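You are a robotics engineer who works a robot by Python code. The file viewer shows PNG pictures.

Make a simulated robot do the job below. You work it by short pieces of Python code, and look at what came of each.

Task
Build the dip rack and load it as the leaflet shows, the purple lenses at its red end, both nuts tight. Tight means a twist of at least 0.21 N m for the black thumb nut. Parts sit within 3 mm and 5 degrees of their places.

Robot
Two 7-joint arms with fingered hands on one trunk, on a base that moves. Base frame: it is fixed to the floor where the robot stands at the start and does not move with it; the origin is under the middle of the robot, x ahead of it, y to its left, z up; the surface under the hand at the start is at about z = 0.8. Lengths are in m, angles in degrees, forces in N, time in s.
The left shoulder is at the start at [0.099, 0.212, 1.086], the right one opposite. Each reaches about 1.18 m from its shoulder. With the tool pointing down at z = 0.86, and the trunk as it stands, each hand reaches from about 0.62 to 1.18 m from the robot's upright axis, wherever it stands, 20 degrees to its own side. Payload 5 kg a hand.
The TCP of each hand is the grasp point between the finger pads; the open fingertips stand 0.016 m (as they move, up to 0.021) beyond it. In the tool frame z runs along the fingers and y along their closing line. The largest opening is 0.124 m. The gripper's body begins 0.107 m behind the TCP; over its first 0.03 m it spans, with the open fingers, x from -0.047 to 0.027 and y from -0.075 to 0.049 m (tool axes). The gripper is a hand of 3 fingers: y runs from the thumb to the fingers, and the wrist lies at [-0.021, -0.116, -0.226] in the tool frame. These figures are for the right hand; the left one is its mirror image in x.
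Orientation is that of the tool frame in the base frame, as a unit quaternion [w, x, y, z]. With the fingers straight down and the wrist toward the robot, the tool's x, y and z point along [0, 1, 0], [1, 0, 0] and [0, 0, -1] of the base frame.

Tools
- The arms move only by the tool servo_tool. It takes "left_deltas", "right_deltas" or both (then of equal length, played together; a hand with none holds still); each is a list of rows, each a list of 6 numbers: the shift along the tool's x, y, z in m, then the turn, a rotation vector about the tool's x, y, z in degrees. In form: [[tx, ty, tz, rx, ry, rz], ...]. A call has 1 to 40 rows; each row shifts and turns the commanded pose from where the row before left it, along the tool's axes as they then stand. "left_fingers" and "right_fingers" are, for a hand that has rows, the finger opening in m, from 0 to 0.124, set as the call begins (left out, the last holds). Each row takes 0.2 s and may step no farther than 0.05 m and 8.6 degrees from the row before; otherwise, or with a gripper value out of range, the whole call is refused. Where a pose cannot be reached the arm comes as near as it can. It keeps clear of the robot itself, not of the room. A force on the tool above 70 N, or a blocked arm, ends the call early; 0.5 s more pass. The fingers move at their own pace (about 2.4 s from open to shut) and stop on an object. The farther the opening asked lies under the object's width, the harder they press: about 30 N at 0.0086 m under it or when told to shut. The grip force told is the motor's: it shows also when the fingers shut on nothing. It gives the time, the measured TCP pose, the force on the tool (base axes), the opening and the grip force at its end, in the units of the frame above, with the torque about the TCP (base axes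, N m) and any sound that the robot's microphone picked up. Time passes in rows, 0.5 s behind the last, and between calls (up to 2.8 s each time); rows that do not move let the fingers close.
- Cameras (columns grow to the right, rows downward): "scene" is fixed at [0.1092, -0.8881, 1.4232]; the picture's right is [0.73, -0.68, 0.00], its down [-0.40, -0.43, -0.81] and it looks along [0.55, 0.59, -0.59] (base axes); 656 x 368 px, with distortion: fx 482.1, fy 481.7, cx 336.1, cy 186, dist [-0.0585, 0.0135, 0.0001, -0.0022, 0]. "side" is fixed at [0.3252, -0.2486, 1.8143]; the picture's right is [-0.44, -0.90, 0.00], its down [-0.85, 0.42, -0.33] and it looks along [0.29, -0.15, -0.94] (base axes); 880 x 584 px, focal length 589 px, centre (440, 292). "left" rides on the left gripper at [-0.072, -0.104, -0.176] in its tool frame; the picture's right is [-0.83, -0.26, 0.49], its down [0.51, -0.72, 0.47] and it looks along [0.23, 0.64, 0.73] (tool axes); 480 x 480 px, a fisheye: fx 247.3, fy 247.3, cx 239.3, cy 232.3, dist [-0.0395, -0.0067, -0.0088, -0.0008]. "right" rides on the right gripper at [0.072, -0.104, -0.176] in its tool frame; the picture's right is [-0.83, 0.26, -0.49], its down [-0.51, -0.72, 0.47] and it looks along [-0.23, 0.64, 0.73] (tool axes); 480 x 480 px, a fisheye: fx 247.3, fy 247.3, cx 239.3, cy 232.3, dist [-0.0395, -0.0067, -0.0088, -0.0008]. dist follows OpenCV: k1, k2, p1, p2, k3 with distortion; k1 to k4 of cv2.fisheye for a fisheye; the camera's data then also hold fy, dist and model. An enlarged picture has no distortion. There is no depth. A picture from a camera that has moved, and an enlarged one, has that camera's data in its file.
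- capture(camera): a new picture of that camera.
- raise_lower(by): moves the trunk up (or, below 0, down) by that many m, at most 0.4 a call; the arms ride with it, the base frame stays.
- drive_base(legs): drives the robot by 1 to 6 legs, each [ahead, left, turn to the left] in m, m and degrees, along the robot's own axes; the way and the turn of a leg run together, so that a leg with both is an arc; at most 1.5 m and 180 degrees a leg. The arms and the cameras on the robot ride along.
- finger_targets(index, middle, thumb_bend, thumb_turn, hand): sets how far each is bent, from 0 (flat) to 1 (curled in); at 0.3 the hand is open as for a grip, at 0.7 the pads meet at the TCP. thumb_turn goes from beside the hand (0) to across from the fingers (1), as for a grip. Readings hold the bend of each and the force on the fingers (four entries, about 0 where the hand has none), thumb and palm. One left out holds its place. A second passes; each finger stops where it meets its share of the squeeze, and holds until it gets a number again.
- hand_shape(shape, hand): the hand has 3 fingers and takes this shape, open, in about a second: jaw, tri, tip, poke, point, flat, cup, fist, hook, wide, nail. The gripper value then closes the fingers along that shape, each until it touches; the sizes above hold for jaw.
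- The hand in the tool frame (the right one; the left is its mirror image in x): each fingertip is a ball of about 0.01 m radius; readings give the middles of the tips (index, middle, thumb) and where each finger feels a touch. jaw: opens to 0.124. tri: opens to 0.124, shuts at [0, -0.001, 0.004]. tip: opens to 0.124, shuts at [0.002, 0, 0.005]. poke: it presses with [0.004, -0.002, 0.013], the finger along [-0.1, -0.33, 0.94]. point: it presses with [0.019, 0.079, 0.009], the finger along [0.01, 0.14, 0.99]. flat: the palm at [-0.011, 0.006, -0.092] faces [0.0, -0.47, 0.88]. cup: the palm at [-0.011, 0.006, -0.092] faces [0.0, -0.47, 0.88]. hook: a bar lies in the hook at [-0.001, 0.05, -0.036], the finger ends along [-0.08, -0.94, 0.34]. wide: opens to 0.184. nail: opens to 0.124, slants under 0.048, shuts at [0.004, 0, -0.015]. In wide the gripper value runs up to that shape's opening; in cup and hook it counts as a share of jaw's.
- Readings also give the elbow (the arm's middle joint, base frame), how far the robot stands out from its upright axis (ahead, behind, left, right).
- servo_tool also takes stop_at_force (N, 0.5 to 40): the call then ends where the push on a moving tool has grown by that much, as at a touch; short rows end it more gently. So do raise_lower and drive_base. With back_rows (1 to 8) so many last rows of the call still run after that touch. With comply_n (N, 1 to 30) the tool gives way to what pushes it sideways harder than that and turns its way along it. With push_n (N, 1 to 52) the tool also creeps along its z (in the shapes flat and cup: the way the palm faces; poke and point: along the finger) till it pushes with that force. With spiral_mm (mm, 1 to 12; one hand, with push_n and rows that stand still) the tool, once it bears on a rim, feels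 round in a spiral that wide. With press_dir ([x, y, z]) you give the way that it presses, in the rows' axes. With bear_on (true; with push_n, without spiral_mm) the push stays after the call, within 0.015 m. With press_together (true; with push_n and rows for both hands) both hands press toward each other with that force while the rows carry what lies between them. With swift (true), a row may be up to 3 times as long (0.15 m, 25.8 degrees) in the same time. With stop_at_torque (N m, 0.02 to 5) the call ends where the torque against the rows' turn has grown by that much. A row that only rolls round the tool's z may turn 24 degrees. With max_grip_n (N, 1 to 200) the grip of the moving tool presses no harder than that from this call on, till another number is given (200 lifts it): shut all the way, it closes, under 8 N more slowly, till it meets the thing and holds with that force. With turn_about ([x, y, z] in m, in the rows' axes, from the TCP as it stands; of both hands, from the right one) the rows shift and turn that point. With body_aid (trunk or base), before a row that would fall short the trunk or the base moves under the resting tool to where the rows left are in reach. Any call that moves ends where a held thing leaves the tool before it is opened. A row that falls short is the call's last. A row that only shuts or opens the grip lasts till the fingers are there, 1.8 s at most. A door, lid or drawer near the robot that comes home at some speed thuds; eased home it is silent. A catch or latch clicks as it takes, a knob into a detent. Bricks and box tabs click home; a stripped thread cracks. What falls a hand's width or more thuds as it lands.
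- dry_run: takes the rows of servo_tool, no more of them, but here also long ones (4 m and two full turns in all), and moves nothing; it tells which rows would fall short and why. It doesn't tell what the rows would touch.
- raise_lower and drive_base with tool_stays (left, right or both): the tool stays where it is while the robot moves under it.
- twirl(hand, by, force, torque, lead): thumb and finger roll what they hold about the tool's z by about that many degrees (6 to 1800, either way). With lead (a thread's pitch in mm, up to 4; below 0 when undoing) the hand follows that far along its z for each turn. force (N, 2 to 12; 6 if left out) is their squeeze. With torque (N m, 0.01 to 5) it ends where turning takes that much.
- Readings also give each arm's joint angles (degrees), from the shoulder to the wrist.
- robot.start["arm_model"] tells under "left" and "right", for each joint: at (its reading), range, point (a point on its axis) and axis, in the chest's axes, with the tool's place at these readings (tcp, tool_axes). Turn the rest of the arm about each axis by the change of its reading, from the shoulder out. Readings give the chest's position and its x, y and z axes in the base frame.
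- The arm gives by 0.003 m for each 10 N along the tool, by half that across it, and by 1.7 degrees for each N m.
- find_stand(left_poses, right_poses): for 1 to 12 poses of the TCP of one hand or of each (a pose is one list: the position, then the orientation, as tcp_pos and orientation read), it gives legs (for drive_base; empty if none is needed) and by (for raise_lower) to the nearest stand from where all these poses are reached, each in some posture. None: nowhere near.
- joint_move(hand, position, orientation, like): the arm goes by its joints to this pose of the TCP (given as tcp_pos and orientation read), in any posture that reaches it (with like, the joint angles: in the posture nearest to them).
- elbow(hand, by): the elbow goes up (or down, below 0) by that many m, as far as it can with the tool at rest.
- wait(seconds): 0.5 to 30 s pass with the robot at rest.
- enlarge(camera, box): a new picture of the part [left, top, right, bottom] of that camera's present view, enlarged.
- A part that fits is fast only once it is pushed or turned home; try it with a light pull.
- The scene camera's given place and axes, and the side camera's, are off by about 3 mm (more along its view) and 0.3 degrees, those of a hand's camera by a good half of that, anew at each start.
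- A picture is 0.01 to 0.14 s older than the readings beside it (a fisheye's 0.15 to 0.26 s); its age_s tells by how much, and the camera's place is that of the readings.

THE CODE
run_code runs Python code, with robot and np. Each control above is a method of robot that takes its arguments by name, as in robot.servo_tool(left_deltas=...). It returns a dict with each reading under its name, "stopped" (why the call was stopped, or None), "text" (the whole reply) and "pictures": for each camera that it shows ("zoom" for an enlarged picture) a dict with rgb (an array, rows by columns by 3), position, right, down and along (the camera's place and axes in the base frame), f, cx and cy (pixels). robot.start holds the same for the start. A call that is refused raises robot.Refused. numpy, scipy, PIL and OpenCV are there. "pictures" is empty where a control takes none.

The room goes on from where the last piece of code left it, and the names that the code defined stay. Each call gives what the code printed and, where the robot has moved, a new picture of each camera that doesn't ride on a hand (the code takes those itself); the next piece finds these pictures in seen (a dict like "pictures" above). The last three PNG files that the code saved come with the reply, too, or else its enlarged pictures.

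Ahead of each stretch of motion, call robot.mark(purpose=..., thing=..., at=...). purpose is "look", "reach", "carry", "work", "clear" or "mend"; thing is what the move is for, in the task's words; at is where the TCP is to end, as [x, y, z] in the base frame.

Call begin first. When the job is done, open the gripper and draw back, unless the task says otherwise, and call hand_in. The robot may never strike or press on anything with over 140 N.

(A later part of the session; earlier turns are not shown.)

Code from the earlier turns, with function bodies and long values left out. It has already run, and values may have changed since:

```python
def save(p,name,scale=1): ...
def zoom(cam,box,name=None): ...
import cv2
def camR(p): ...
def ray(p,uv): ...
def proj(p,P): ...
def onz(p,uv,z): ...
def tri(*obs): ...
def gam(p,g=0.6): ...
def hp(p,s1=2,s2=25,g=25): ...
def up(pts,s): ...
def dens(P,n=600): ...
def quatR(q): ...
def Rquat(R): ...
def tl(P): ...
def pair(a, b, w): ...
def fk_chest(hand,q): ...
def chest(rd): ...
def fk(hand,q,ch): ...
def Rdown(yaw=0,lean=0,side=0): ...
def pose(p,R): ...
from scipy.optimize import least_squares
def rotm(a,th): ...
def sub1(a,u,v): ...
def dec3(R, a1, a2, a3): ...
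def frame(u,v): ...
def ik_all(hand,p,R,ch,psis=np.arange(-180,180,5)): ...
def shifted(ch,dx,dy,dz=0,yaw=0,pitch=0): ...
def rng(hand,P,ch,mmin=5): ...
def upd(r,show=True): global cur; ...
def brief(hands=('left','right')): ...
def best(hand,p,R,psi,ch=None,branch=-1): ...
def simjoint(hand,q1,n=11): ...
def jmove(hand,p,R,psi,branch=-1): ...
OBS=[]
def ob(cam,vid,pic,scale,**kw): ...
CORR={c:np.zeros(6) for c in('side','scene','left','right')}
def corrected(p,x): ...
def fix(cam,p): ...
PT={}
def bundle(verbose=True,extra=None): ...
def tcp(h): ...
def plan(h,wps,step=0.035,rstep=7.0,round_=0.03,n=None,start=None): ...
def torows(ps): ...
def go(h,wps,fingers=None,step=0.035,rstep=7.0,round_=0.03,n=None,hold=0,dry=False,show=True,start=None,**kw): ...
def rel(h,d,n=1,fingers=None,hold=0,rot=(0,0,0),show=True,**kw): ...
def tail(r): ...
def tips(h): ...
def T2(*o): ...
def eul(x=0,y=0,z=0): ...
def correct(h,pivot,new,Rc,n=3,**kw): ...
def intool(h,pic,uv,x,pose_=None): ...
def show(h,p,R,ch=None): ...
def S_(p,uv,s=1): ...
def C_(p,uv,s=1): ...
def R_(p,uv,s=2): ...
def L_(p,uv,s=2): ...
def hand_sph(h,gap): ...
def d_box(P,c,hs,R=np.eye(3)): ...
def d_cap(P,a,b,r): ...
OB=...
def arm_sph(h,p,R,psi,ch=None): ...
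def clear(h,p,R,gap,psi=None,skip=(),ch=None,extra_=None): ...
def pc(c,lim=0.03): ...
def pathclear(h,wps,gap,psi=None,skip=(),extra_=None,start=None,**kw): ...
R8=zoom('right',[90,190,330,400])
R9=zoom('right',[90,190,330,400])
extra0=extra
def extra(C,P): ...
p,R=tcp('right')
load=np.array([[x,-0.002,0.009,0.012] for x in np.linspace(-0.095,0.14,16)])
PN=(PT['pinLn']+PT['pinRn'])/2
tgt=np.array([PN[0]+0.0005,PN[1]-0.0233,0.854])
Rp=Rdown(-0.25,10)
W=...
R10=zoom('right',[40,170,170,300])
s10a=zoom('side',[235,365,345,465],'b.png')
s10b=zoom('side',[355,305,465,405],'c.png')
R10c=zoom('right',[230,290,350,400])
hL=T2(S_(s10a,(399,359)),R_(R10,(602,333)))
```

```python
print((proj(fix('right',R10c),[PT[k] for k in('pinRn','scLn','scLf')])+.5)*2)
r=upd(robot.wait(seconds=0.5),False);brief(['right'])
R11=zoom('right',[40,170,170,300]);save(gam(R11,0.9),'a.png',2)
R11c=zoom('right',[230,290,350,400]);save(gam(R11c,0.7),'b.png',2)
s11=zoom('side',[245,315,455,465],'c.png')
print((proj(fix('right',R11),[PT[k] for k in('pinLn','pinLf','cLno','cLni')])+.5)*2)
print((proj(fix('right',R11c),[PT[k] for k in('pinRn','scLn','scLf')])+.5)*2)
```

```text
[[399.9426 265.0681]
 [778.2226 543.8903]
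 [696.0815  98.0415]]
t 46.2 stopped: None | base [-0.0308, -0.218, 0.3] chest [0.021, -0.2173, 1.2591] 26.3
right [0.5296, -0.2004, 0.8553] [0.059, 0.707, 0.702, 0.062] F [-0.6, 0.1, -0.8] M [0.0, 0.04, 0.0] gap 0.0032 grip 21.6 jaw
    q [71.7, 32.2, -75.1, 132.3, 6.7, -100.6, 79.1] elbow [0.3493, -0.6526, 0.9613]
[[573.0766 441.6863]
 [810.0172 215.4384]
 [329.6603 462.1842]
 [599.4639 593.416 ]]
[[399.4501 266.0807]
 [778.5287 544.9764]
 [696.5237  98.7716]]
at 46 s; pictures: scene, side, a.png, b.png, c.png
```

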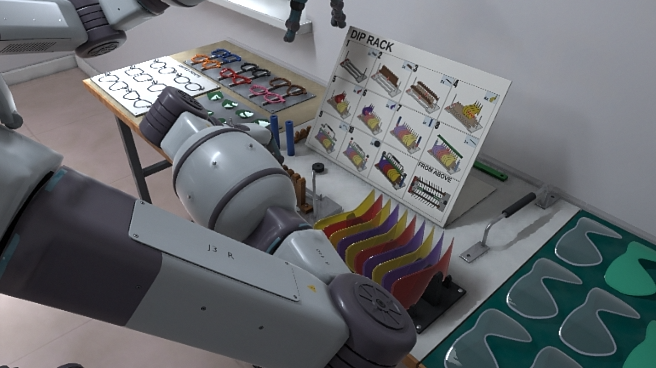

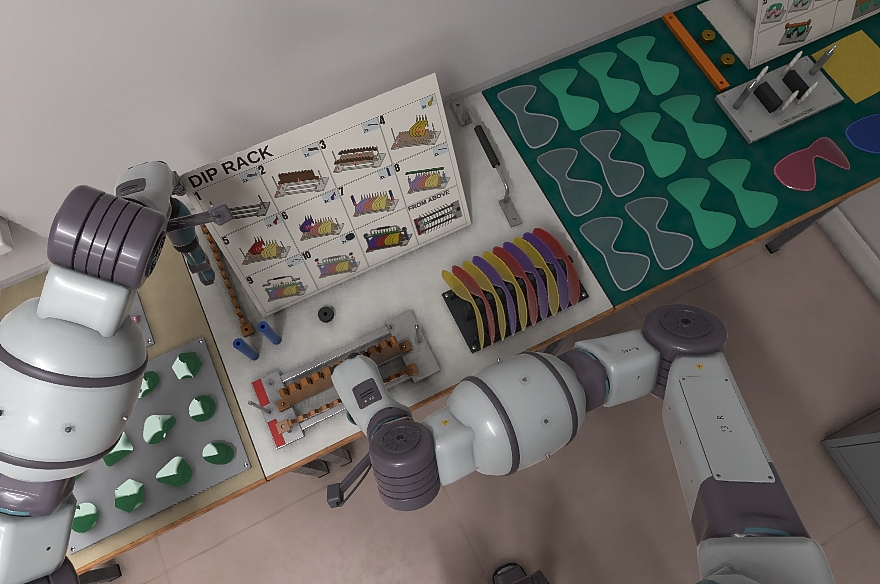

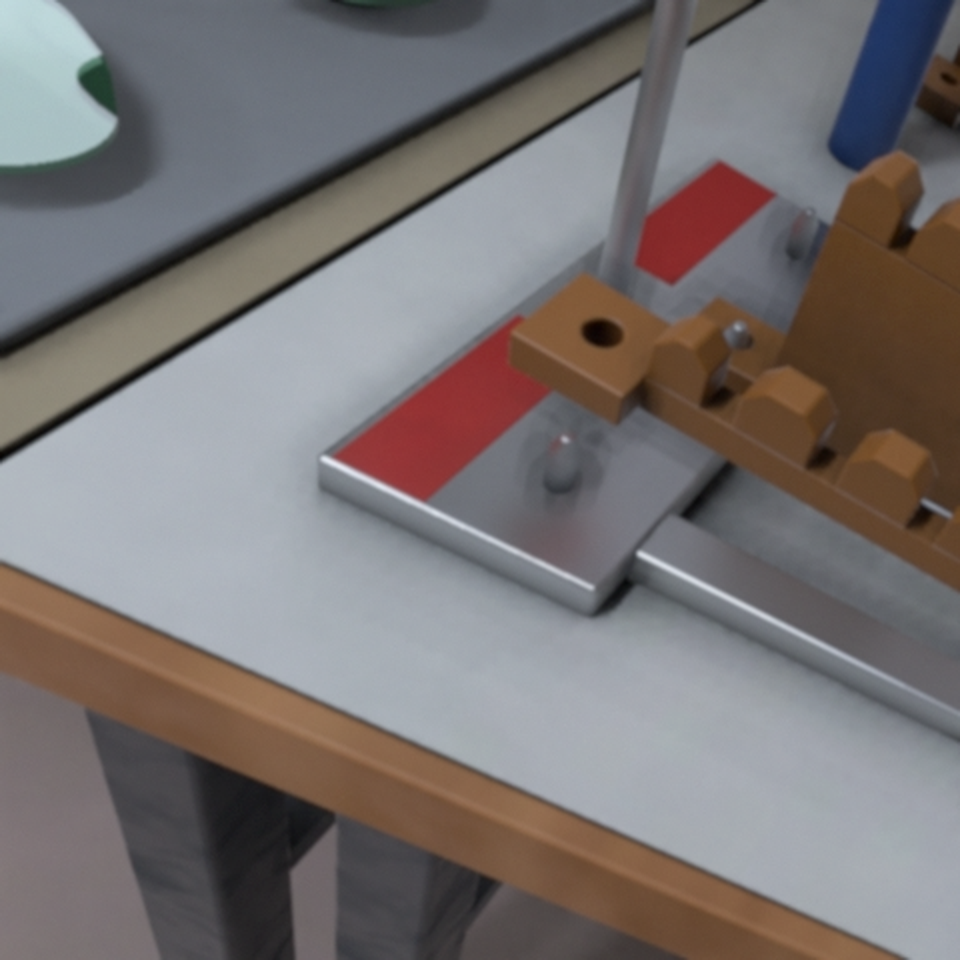

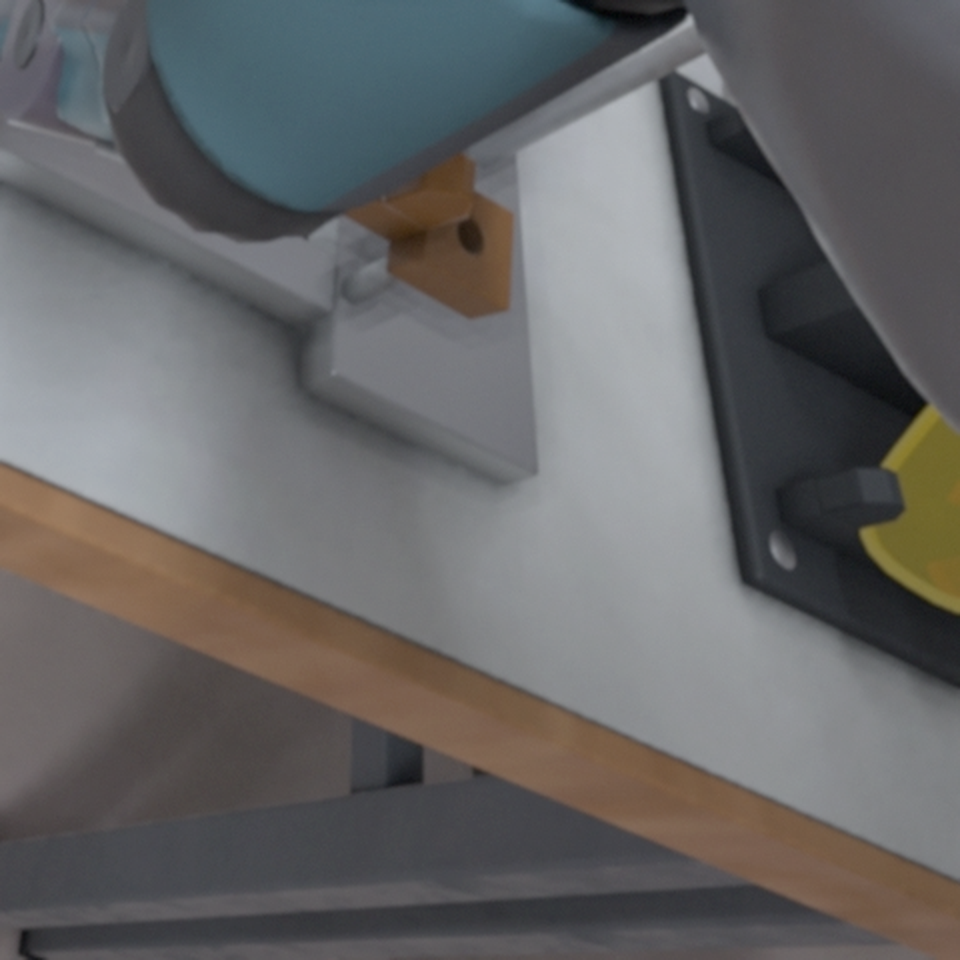

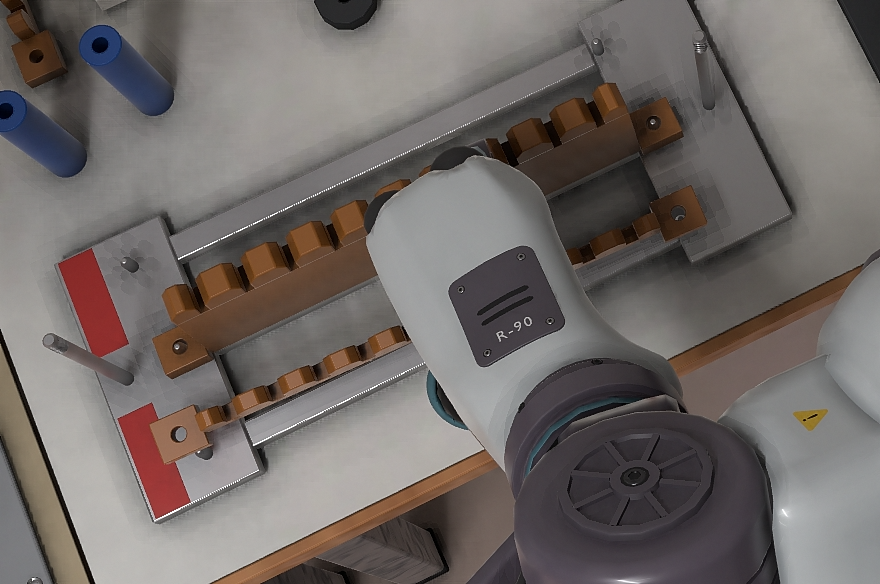

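```python
ob('right','R11',R11,2,pinLn=(565,439),pinLf=(809,211),cLno=(322,457),cLni=(594,589),pinLm=(738,327),lowLn=(948,77))
ob('right','R11',R11c,2,scLn=(783,551),scLf=(698,100),cRni=(334,373),cRno=(537,472))
STALE={'R2':8,'R4':8,'R5':6,'R7':8,'R1':2}
def bundle(verbose=False,extra=None):
    cams=list(CORR);names=sorted({o[3] for o in OBS});names=[n for n in names if len({(o[0],o[1]) for o in OBS if o[3]==n})>1]
    vids=sorted({o[1] for o in OBS if o[1]});obs=[o for o in OBS if o[3] in names];sv=np.array([STALE.get(v,1) for v in vids])[:,None]
    X0=np.array([PT[n] if n in PT else tri(*[(fix(o[0],o[2]),o[4]) for o in obs if o[3]==n])[0] for n in names])
    def unpack(x): return x[:24].reshape(4,6),x[24:24+6*len(vids)].reshape(-1,6),x[24+6*len(vids):].reshape(-1,3)
    groups={}
    for o in obs: groups.setdefault(id(o[2]),[]).append(o)
    def res(x,det=False):
        C,V,P=unpack(x);out=[];D=[]
        for g in groups.values():
            o=g[0];c=C[cams.index(o[0])].copy()
            if o[1]: c=c+V[vids.index(o[1])]
            pp=corrected(o[2],c);e=proj(pp,[P[names.index(k[3])] for k in g])-np.array([k[4] for k in g])
            out.append((e/(1.2 if not o[1] else 1.0)).ravel());D+=[(k[0],k[1],k[3],ee.round(1)) for k,ee in zip(g,e)]
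        if det: return D
        for i,c in enumerate(cams):
            s=1 if i<2 else 0.6
            out.append(C[i,:3]/(s*np.array([0.002,0.002,0.004])));out.append(C[i,3:]/(s*np.radians(0.2)))
        out.append((V[:,:3]/0.0004/sv).ravel());out.append((V[:,3:]/np.radians(0.06)/sv).ravel())
        if extra: out.append(extra({c:C[i] for i,c in enumerate(cams)},dict(zip(names,P))))
        return np.concatenate(out)
    x0=np.r_[np.concatenate([CORR[c] for c in cams]),np.zeros(6*len(vids)),X0.ravel()]
    s=least_squares(res,x0,x_scale=0.001,loss='soft_l1',f_scale=2,max_nfev=25)
    C,V,P=unpack(s.x)
    for i,c in enumerate(cams): CORR[c]=C[i].copy();print(c,(C[i,:3]*1000).round(1),np.degrees(C[i,3:]).round(2))
    print('; '.join('%s %s %s'%(v,(V[i,:3]*1000).round(1),np.degrees(V[i,3:]).round(2)) for i,v in enumerate(vids)))
    PT.update(dict(zip(names,P)))
    if verbose:
        for n,p in zip(names,P): print(n,p,end='; ')
    print('big',[d for d in res(s.x,True) if np.abs(d[3]).max()>2.5],'rms',np.sqrt(np.mean([d[3]**2 for d in res(s.x,True)])))
bundle(True,extra)
hL=T2(S_(s11,(179,434)),R_(R11,(602,333)));hR=T2(S_(s11,(678,213)),R_(R11c,(470,236)))
print(hL,hL[0]-PT['pinLn']);print(hR,hR[0]-PT['pinRn'],np.linalg.norm(hL[0]-hR[0]))
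```

```text
side [-0.7  2.1 -4.4] [ 0.08 -0.24 -0.07]
scene [ 1.9  1.3 -0.4] [-0.28 -0.14  0.1 ]
left [-0.6 -1.1  2.2] [0.07 0.   0.01]
right [ 1.  -1.  -2.8] [-0.02 -0.03 -0.11]
L0 [-0.1 -0.1  0.1] [0.02 0.   0.  ]; R0 [ 0.   0.2 -0. ] [-0.05  0.01 -0.01]; R1 [ 0.5 -0.3 -0.1] [0.07 0.02 0.04]; R11 [ 0.2 -0.2  0.5] [ 0.03  0.02 -0.03]; R2 [ 0.5 -2.8  0.3] [-0.21 -0.08 -0.06]; R3 [-0.4  0.2 -0.3] [-0.01 -0.05 -0.02]; R4 [ 0.9 -0.4 -3. ] [0.32 0.21 0.02]; R5 [-0.3 -2.3  0. ] [-0.29  0.1   0.31]; R6 [-0.  0.  0.] [-0. -0. -0.]; R7 [0.1 0.1 1. ] [0.39 0.08 0.15]; R8 [ 0.1 -0.2 -0.2] [0.   0.01 0.02]
cLfi [ 0.6346 -0.0837  0.81  ]; cLfo [ 0.6354 -0.0343  0.8101]; cLni [ 0.5126 -0.0821  0.8101]; cLno [ 0.5127 -0.0337  0.8101]; cRfi [ 0.6344 -0.2879  0.8099]; cRfo [ 0.6345 -0.3367  0.81  ]; cRni [ 0.5116 -0.2874  0.8101]; cRno [ 0.5118 -0.3361  0.81  ]; hdF [ 0.9893 -0.612   0.8042]; hdN [ 0.7107 -0.5913  0.8042]; lowLn [ 0.7289 -0.0591  0.8103]; lowRn [ 0.7334 -0.5469  0.8103]; nut1 [ 0.6922 -0.1964  0.8145]; pinLf [ 0.6186 -0.0642  0.8248]; pinLm [ 0.5737 -0.0719  0.8249]; pinLn [ 0.529  -0.0642  0.8247]; pinRf [ 0.6179 -0.2905  0.825 ]; pinRm [ 0.573  -0.2976  0.8249]; pinRn [ 0.5278 -0.2902  0.8249]; rodL [ 0.5737 -0.0449  0.9202]; rodR [ 0.5731 -0.3245  0.9203]; scLf [ 0.6296 -0.4077  0.8072]; scLn [ 0.5216 -0.4072  0.8071]; scRf [ 0.6289 -0.6316  0.8069]; scRn [ 0.5209 -0.6312  0.807 ]; sp1 [ 0.6813 -0.0538  0.8876]; sp2 [ 0.6906 -0.0995  0.8875]; tallL [ 0.6957 -0.2702  0.8103]; tallR [ 0.6987 -0.4961  0.8103]; big [('scene', None, 'rodL', array([ 1.1, -2.7])), ('left', 'L0', 'cRfi', array([2.6, 0.7])), ('left', 'L0', 'cRfo', array([3.7, 1.2]))] rms 0.6422224415492893
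(array([ 0.5335, -0.0637,  0.8493]), [np.float64(0.11), np.float64(0.11)]) [0.0045 0.0005 0.0246]
(array([ 0.5268, -0.2895,  0.8435]), [np.float64(0.3), np.float64(0.3)]) [-0.001   0.0007  0.0186] 0.22598856647725013
at 46 s; pictures: none, as the robot has not moved
```

```python
mid=(hL[0]+hR[0])/2;PN=(PT['pinLn']+PT['pinRn'])/2
r=correct('right',mid,(PN[0]-0.0007,PN[1],0.839),eul(-1.47,0,1.4),hold=2)
R12=zoom('right',[40,170,170,300]);save(gam(R12,0.9),'a.png',2)
R12c=zoom('right',[230,290,350,400]);save(gam(R12c,0.7),'b.png',2)
s12=zoom('side',[245,315,455,465],'c.png')
```

```text
t 47.5 stopped: None | base [-0.0308, -0.2179, 0.3] chest [0.021, -0.2172, 1.2591] 26.3
right [0.5284, -0.2021, 0.8484] [0.067, 0.698, 0.711, 0.054] F [-0.2, 0.4, -0.6] M [-0.03, -0.01, 0.01] gap 0.0024 grip 22.3 jaw
    q [71.8, 32.3, -76.1, 131.9, 6.0, -100.3, 77.8] elbow [0.3493, -0.6526, 0.9613]
   >> ['left_mean force: [0.05, -0.08, 0.04]', 'right_mean force: [-0.57, 0.11, -0.11]', 'right_touch: [[0.0104, 0.0023, 0.0039], [-0.0151, 0.0022, 0.0045], [0.0012, -0.005, 0.0028]]']
at 47 s; pictures: scene, side, a.png, b.png, c.png
```

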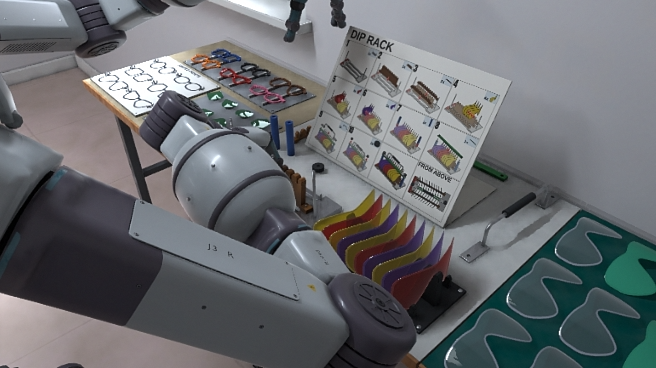

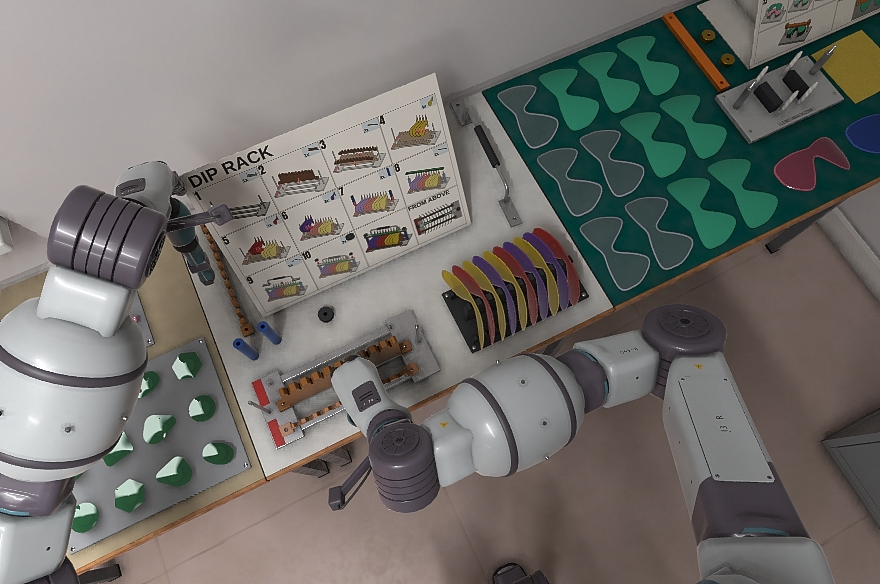

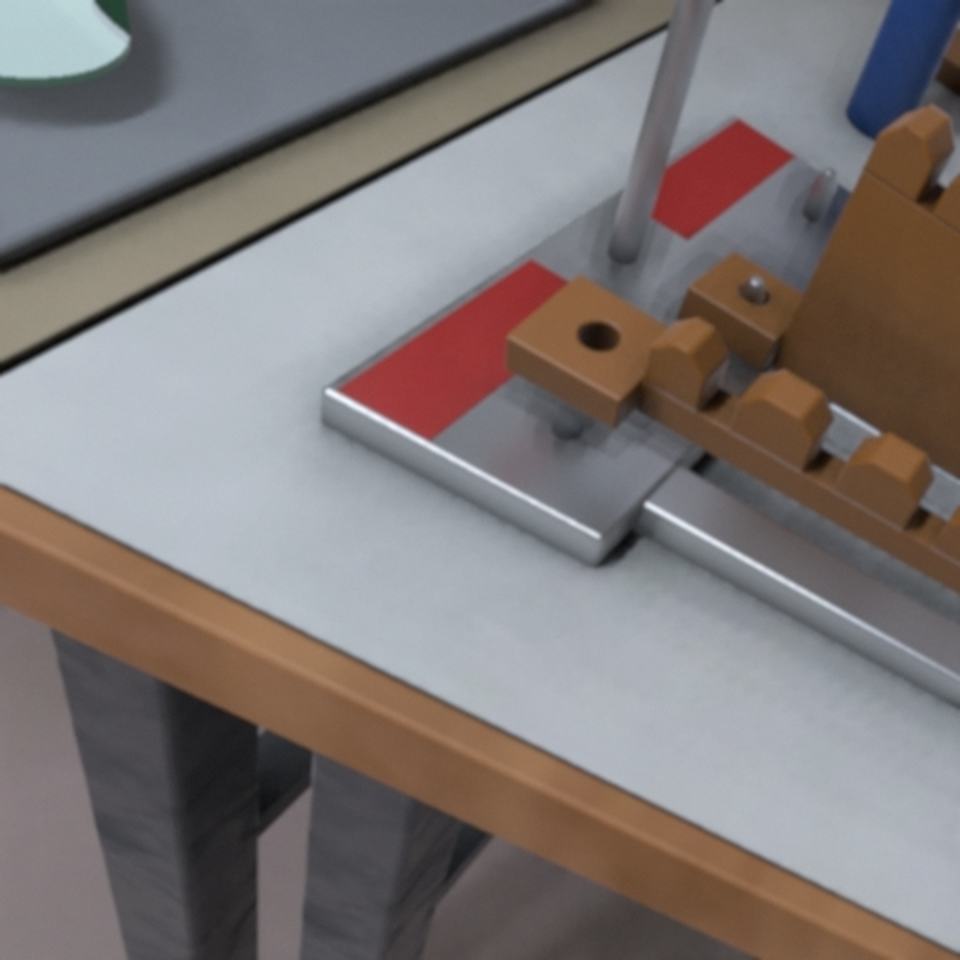

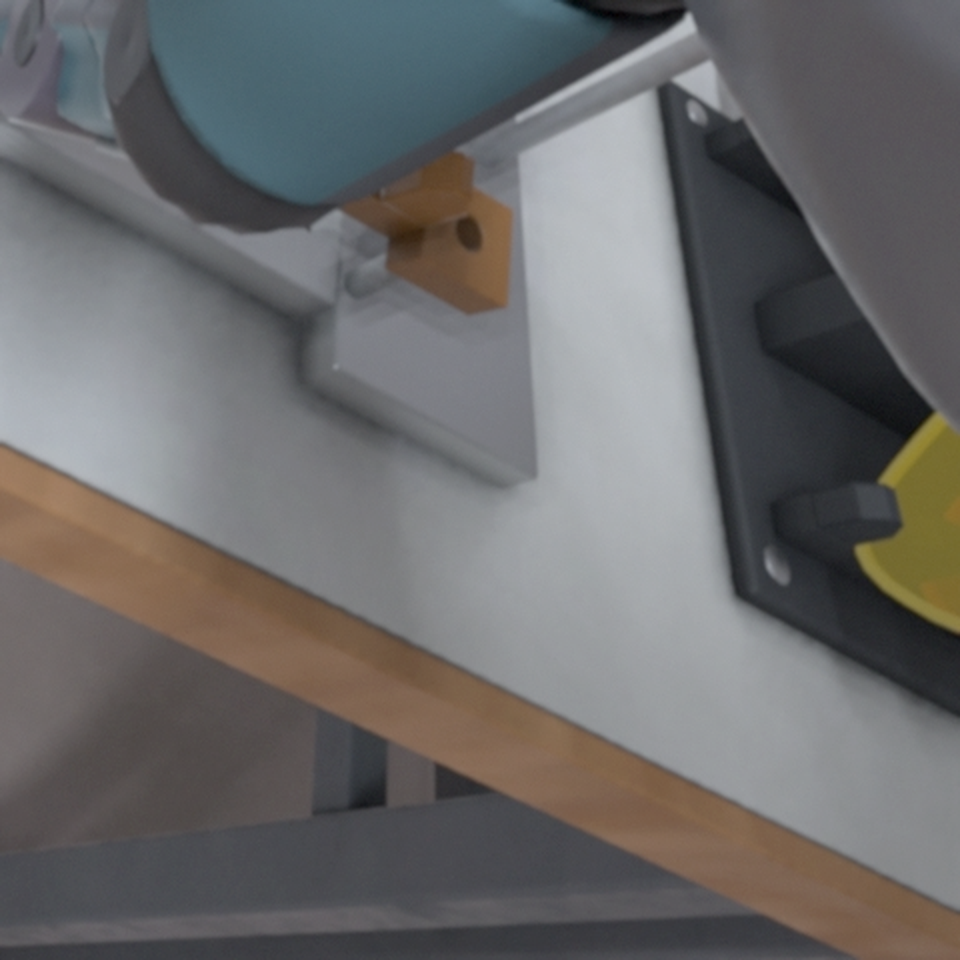

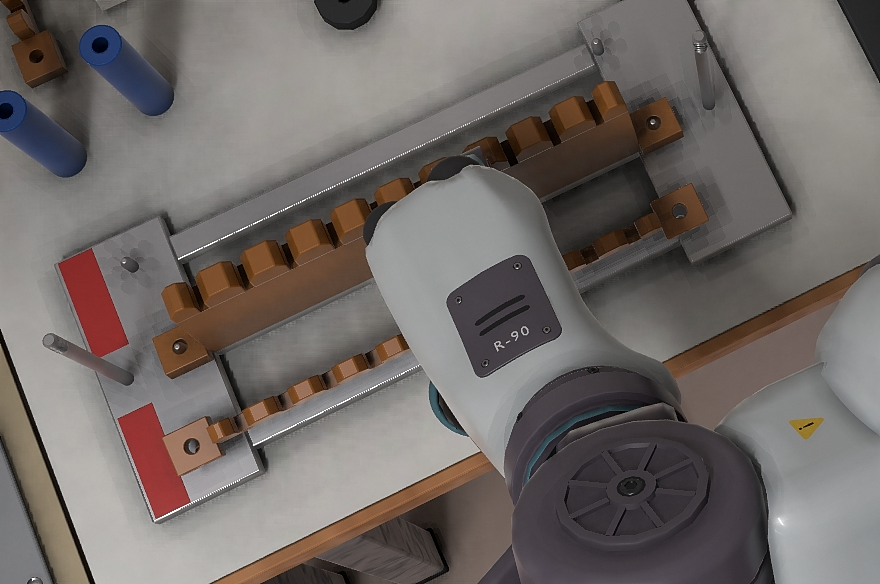

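```python
hL=T2(S_(s12,(191,446)),R_(R12,(599,336)));hR=T2(S_(s12,(680,210)),R_(R12c,(468,233)))
print(hL,hL[0]-PT['pinLn']);print(hR,hR[0]-PT['pinRn'])
print((proj(fix('right',R12),[PT[k] for k in('pinLf','cLno','cLni')])+.5)*2)
def shift(a,b,box):
    l,t,r_,b_=box;A=a['rgb'][t:b_,l:r_].mean(2).astype(np.float32);B=b['rgb'][t:b_,l:r_].mean(2).astype(np.float32)
    W_=np.eye(2,3,dtype=np.float32);cc,W_=cv2.findTransformECC(A,B,W_,cv2.MOTION_TRANSLATION,(3,100,1e-6),None,3);return W_[:,2].round(2),round(cc,3)
print(shift(s11,s12,(160,225,300,320)),shift(s11,s12,(540,75,630,130)),shift(s11,s12,(50,230,130,330)))
tips('right')
```

```text
(array([ 0.5292, -0.0642,  0.8379]), [np.float64(0.15), np.float64(0.15)]) [0.0002 0.     0.0132]
(array([ 0.5288, -0.291 ,  0.8383]), [np.float64(0.19), np.float64(0.19)]) [ 0.001  -0.0009  0.0134]
[[833.2238 174.3709]
 [338.1703 393.4608]
 [608.4375 539.8017]]
(array([ 0.01, -0.2 ], dtype=float32), 0.979) (array([-0.31, -0.93], dtype=float32), 0.97) (array([ 0.01, -0.01], dtype=float32), 1.0)
right tips tool [[0.0099, 0.0086, 0.0049], [-0.0152, 0.0088, 0.0042], [0.0014, -0.0124, 0.0028]] 
   base [[0.5375, -0.1921, 0.8448], [0.538, -0.2172, 0.8461], [0.5166, -0.201, 0.8435]] forces [12.2, 9.2, 0.0, 0.1, 20.5, 0.0]
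at 47 s; pictures: none, as the robot has not moved
```

```python
mid=(hL[0]+hR[0])/2;p,R=tcp('right');Rc=eul(0,-1.5,0)
p1=mid+(-0.001,0.0004,-0.007)+Rc@(p-mid)
r=go('right',[(p1,Rc@R),(p1+(0.0003,0,-0.010),Rc@R)],step=0.003,round_=0.001,stop_at_force=2.5,hold=2)
tips('right')
R13=zoom('right',[40,170,170,300]);save(gam(R13,0.9),'a.png',2)
s13=zoom('side',[245,315,455,465],'c.png')
print(shift(s11,s13,(160,225,300,320)),shift(s11,s13,(540,75,630,130)),shift(s11,s13,(50,230,130,330)))
```

```text
t 49.1 stopped: stopped in row 6 (right hand): the force on the tool changed by as much as was asked; the commanded pose now lies on the row's line, as far along as the tool got | base [-0.0308, -0.2179, 0.3] chest [0.0209, -0.2173, 1.2596] 26.2
right [0.5267, -0.2, 0.8414] [0.078, 0.698, 0.709, 0.064] F [-0.2, -0.2, 0.4] M [-0.02, -0.03, -0.01] gap 0.0024 grip 22.2 jaw
    q [71.4, 32.5, -77.8, 131.8, 3.2, -99.6, 78.8] elbow [0.3418, -0.6535, 0.9572]
   >> ["stopped in row 6 (right hand): the force on the tool changed by as much as was asked; the commanded pose now lies on the row's line, as far along as the tool got", 'right_touch: [[0.0097, 0.0007, 0.0043], [-0.0154, 0.0024, 0.003], [0.0004, -0.0051, 0.0034]]']
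right tips tool [[0.0099, 0.0086, 0.0049], [-0.0152, 0.0088, 0.0042], [0.0014, -0.0124, 0.0028]] 
   base [[0.536, -0.19, 0.8381], [0.5364, -0.2151, 0.8394], [0.5151, -0.1989, 0.8362]] forces [12.2, 8.5, 0.0, 0.1, 20.4, 0.1]
(array([-0.16, -0.14], dtype=float32), 0.965) (array([-0.83, -1.27], dtype=float32), 0.925) (array([ 0.01, -0.01], dtype=float32), 1.0)
at 49 s; pictures: scene, side, a.png, c.png
```

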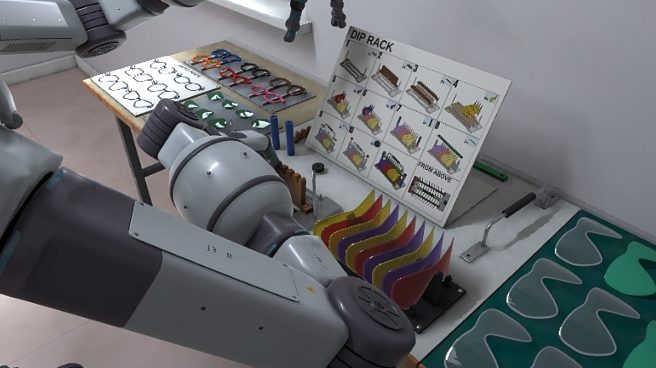

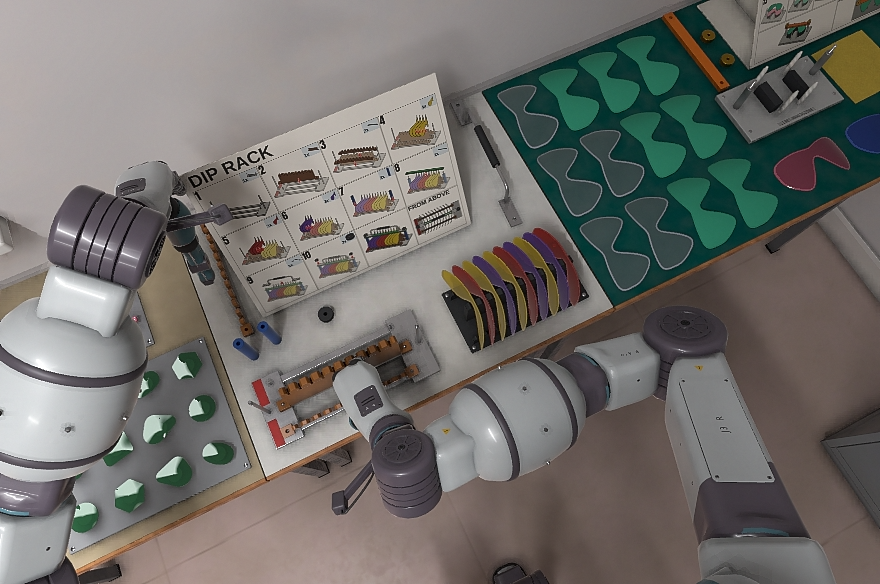

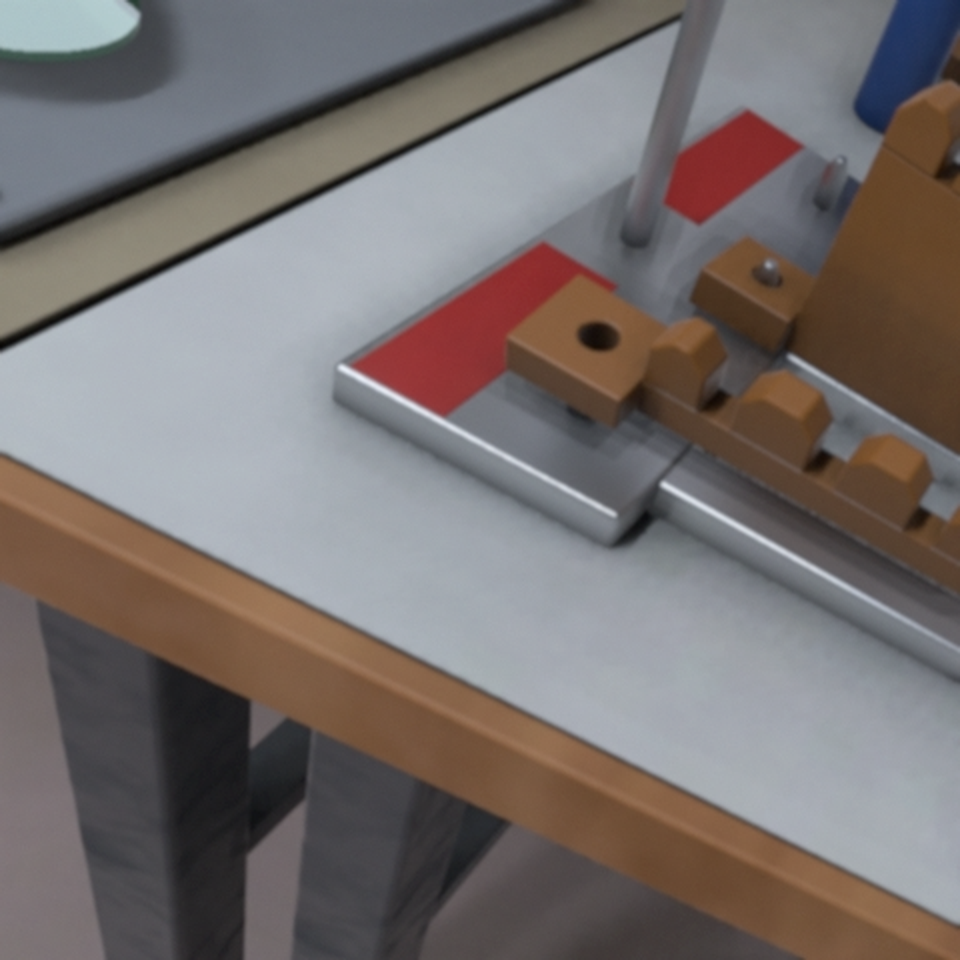

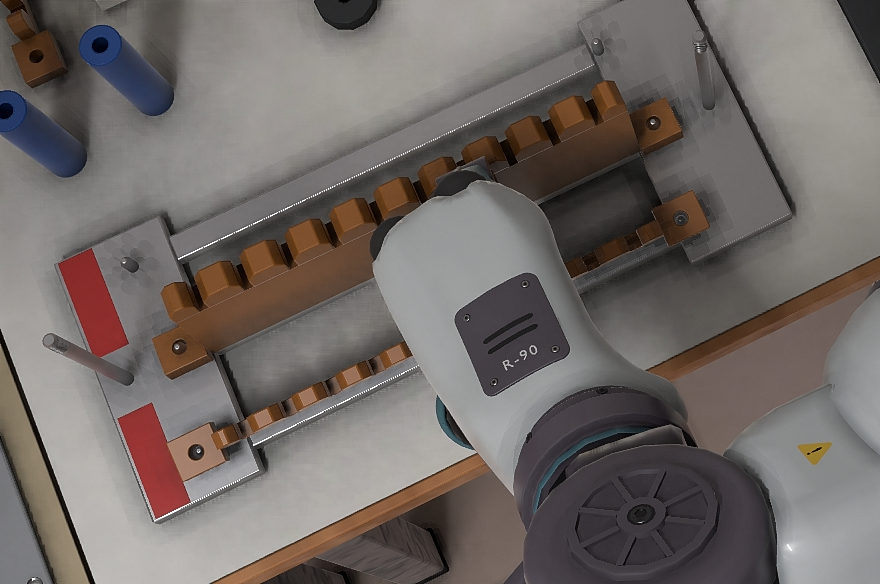

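```python
z1=zoom('side',[335,335,395,385]);save(gam(z1,0.7),'a.png',1.3)
z2=zoom('scene',[255,120,345,230]);save(gam(z2,0.6),'b.png',2)
z3=zoom('right',[180,170,300,320]);save(gam(z3,0.6),'c.png',2)
```

```text
at 49 s; pictures: a.png, b.png, c.png
```

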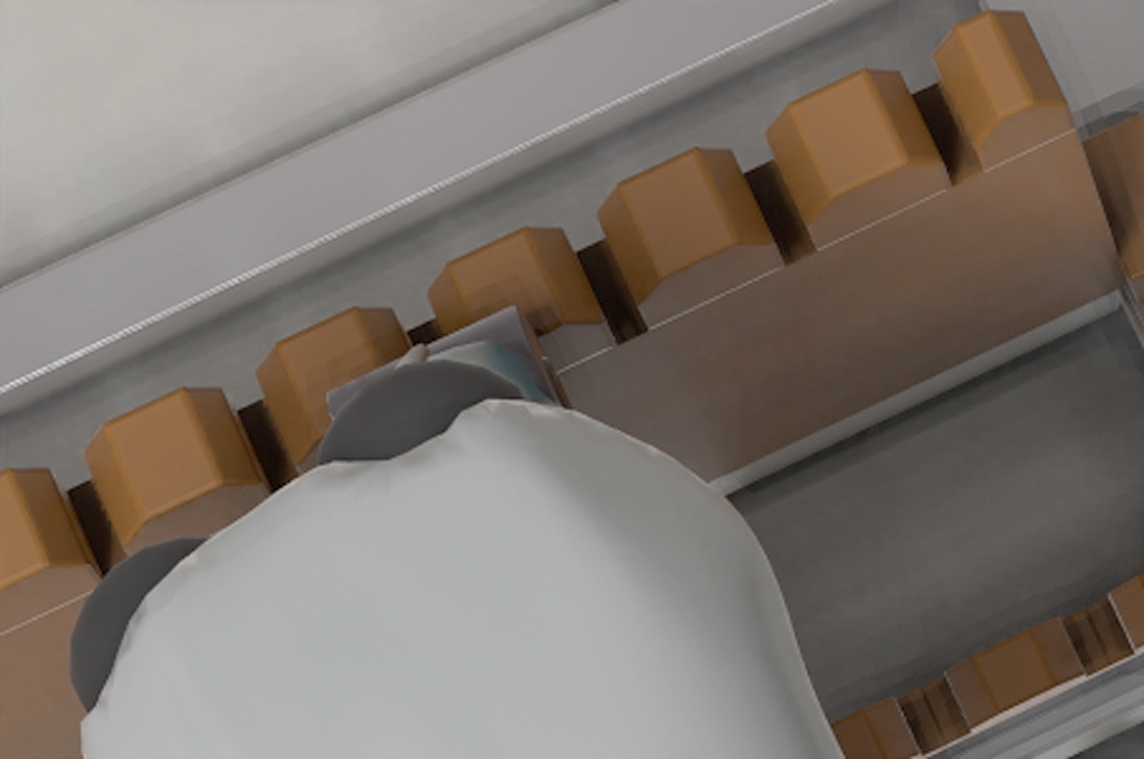

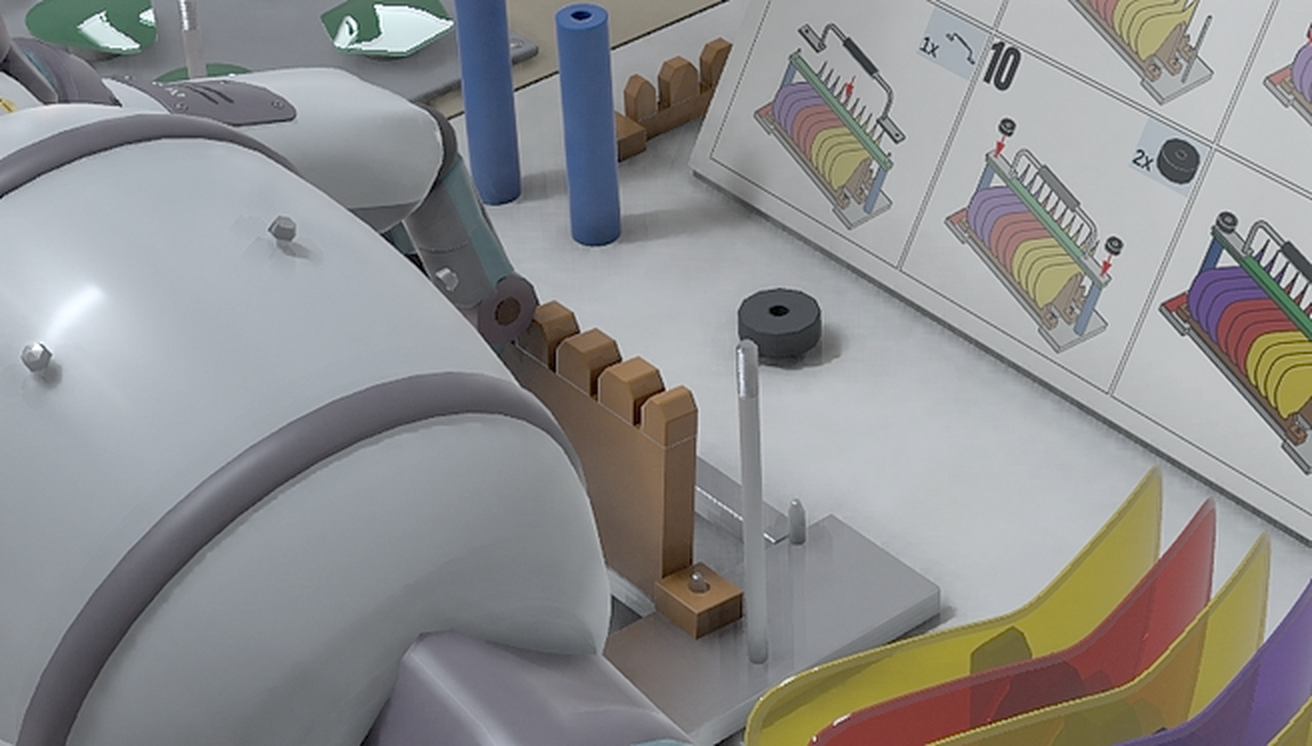

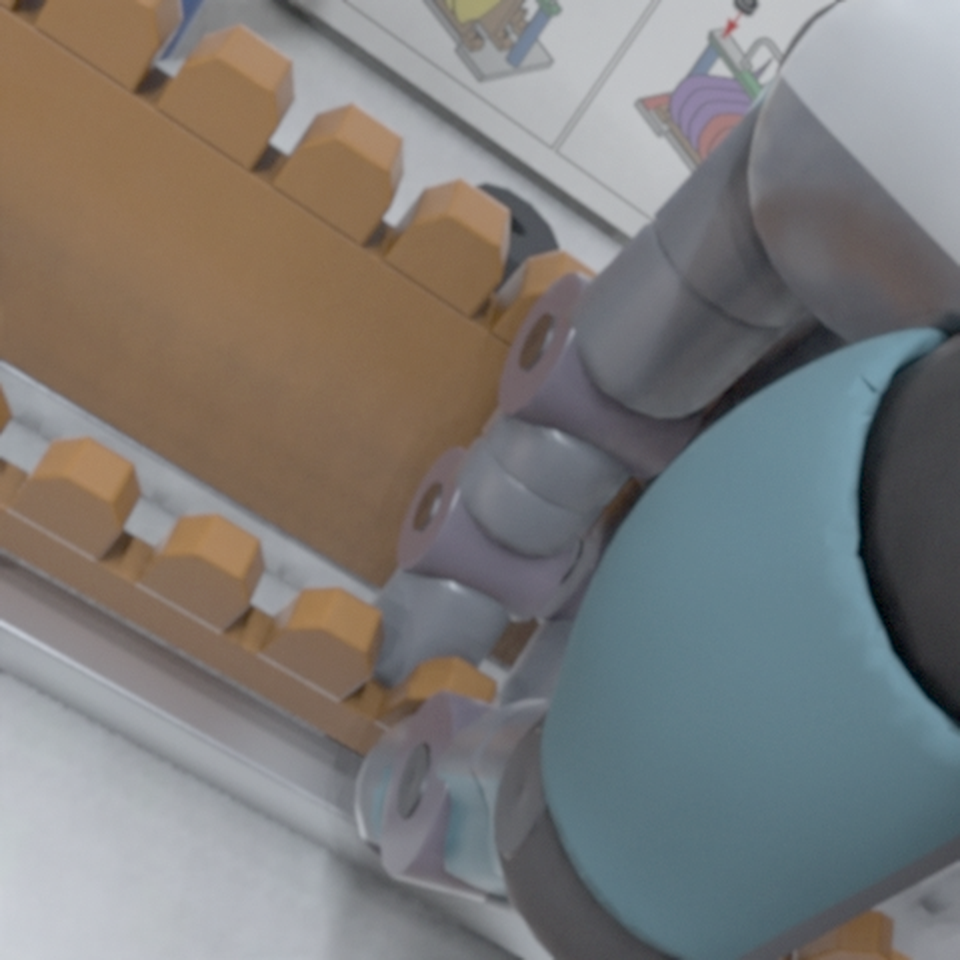

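```python
p,R=tcp('right')
for x in(-0.0245,-0.026,-0.0275):
    o,d=ray(fix('scene',z2),up((507,311),2));o=R.T@(o-p);d=R.T@d;q=o+d*(x-o[0])/d[0];print(q,p+R@q)
o,d=ray(fix('side',z1),up((515,307),1.3));print([o+d*(z-o[2])/d[2] for z in(0.88,0.89,0.9)])
print('tooth corner',T2(S_(z1,(1075,129),1.3),C_(z2,(697,436),2)),T2(S_(z1,(1022,12),1.3),C_(z2,(686,387),2)))
```

```text
[-0.0245  0.0462 -0.0351] [ 0.5653 -0.223   0.8855]
[-0.026   0.0454 -0.0364] [ 0.5643 -0.2245  0.8867]
[-0.0275  0.0446 -0.0378] [ 0.5632 -0.226   0.8879]
[array([ 0.5769, -0.2252,  0.88  ]), array([ 0.5742, -0.2254,  0.89  ]), array([ 0.5715, -0.2256,  0.9   ])]
tooth corner (array([ 0.5756, -0.2899,  0.8684]), [np.float64(4.81), np.float64(4.81)]) (array([ 0.581 , -0.2872,  0.8839]), [np.float64(0.43), np.float64(0.43)])
at 49 s; pictures: none, as the robot has not moved
```

```python
def hand_sph(h,gap):
    yt=gap/2+0.0097;f=lambda ys:np.interp(yt,[0.009,0.013,0.028,0.071],ys)
    ch_=[[(0.008,yt,0.005,0.0102),(0.010,f([.016,.018,.029,.064]),-0.019,0.011),(0.012,f([.030,.032,.039,.055]),-0.045,0.012),(0.012,0.028,-0.09,0.015)],
         [(-0.016,yt,0.005,0.0102),(-0.015,f([.026,.029,.043,.079]),f([-.013,-.014,-.015,-.018]),0.011),(-0.015,f([.045,.047,.056,.077]),f([-.037,-.038,-.042,-.051]),0.012),(-0.018,0.037,-0.085,0.016)],
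         [(0,-yt-.001,0.003,0.0105),(0.002,-f([.028,.031,.047,.065]),-0.030,0.0125),(0.004,-f([.042,.044,.055,.052]),-0.066,0.016),(0.004,-0.046,-0.11,0.024)],
         [(-0.010,0.020,-0.105,0.028),(-0.012,-0.01,-0.130,0.034),(-0.018,-0.05,-0.157,0.038),(-0.021,-0.083,-0.182,0.04),(-0.021,-0.116,-0.226,0.058)],
         [(0.01,-0.085,-0.18,0.012),(0.06,-0.10,-0.18,0.012),(0.074,-0.108,-0.182,0.024)]]
    out=[];nm=[]
    for name,c in zip(('index','middle','thumb','palm','cam'),ch_):
        c=np.array(c)
        for i in range(len(c)-1):
            for t in np.linspace(0,1,5)[(0 if i==0 else 1):]: out.append(c[i]*(1-t)+c[i+1]*t);nm.append('%s%.1f'%(name,i+t))
    out=np.array(out)
    if h=='left': out[:,0]*=-1
    return out,nm
OB['tall']=lambda P:d_box(P,(0.5733,-0.1848,0.844),(0.0065,0.104,0.034))
print(pc(clear('right',*tcp('right'),0.0024)))
robot.mark(purpose='clear',thing='low comb',at=[0.52,-0.2,0.93])
r=rel('right',(-0.0015,0,0),n=2,fingers=0.015,hold=2)
tips('right')
R14=zoom('right',[40,170,170,300]);save(gam(R14,0.9),'a.png',2)
s14=zoom('side',[245,315,455,465],'c.png')
```

```text
tall -5(middle1.8), table 25(thumb0.0)
t 50.9 stopped: None | base [-0.0308, -0.2179, 0.3] chest [0.0212, -0.2165, 1.259] 26.2
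right [0.5227, -0.2002, 0.8417] [0.08, 0.697, 0.71, 0.066] F [-5.6, 0.9, 0.3] M [-0.02, -0.23, -0.1] gap 0.0159 grip 0.1 jaw
    q [71.4, 32.4, -78.1, 132.1, 2.8, -99.8, 78.9] elbow [0.346, -0.6553, 0.9555]
   >> ['left_mean force: [0.39, -0.06, -0.07]', 'right_mean force: [-6.1, 0.36, -0.39]', 'right_touch: [-, [-0.0165, 0.0574, -0.0233], -]']
right tips tool [[0.0092, 0.0168, 0.0053], [-0.0159, 0.0179, 0.0044], [0.0004, -0.0182, 0.0031]] 
   base [[0.5401, -0.1908, 0.8398], [0.5414, -0.2158, 0.8414], [0.5055, -0.2002, 0.8349]] forces [0.0, 6.3, 0.1, 0.0, 0.1, 0.0]
at 51 s; pictures: scene, side, a.png, c.png
```

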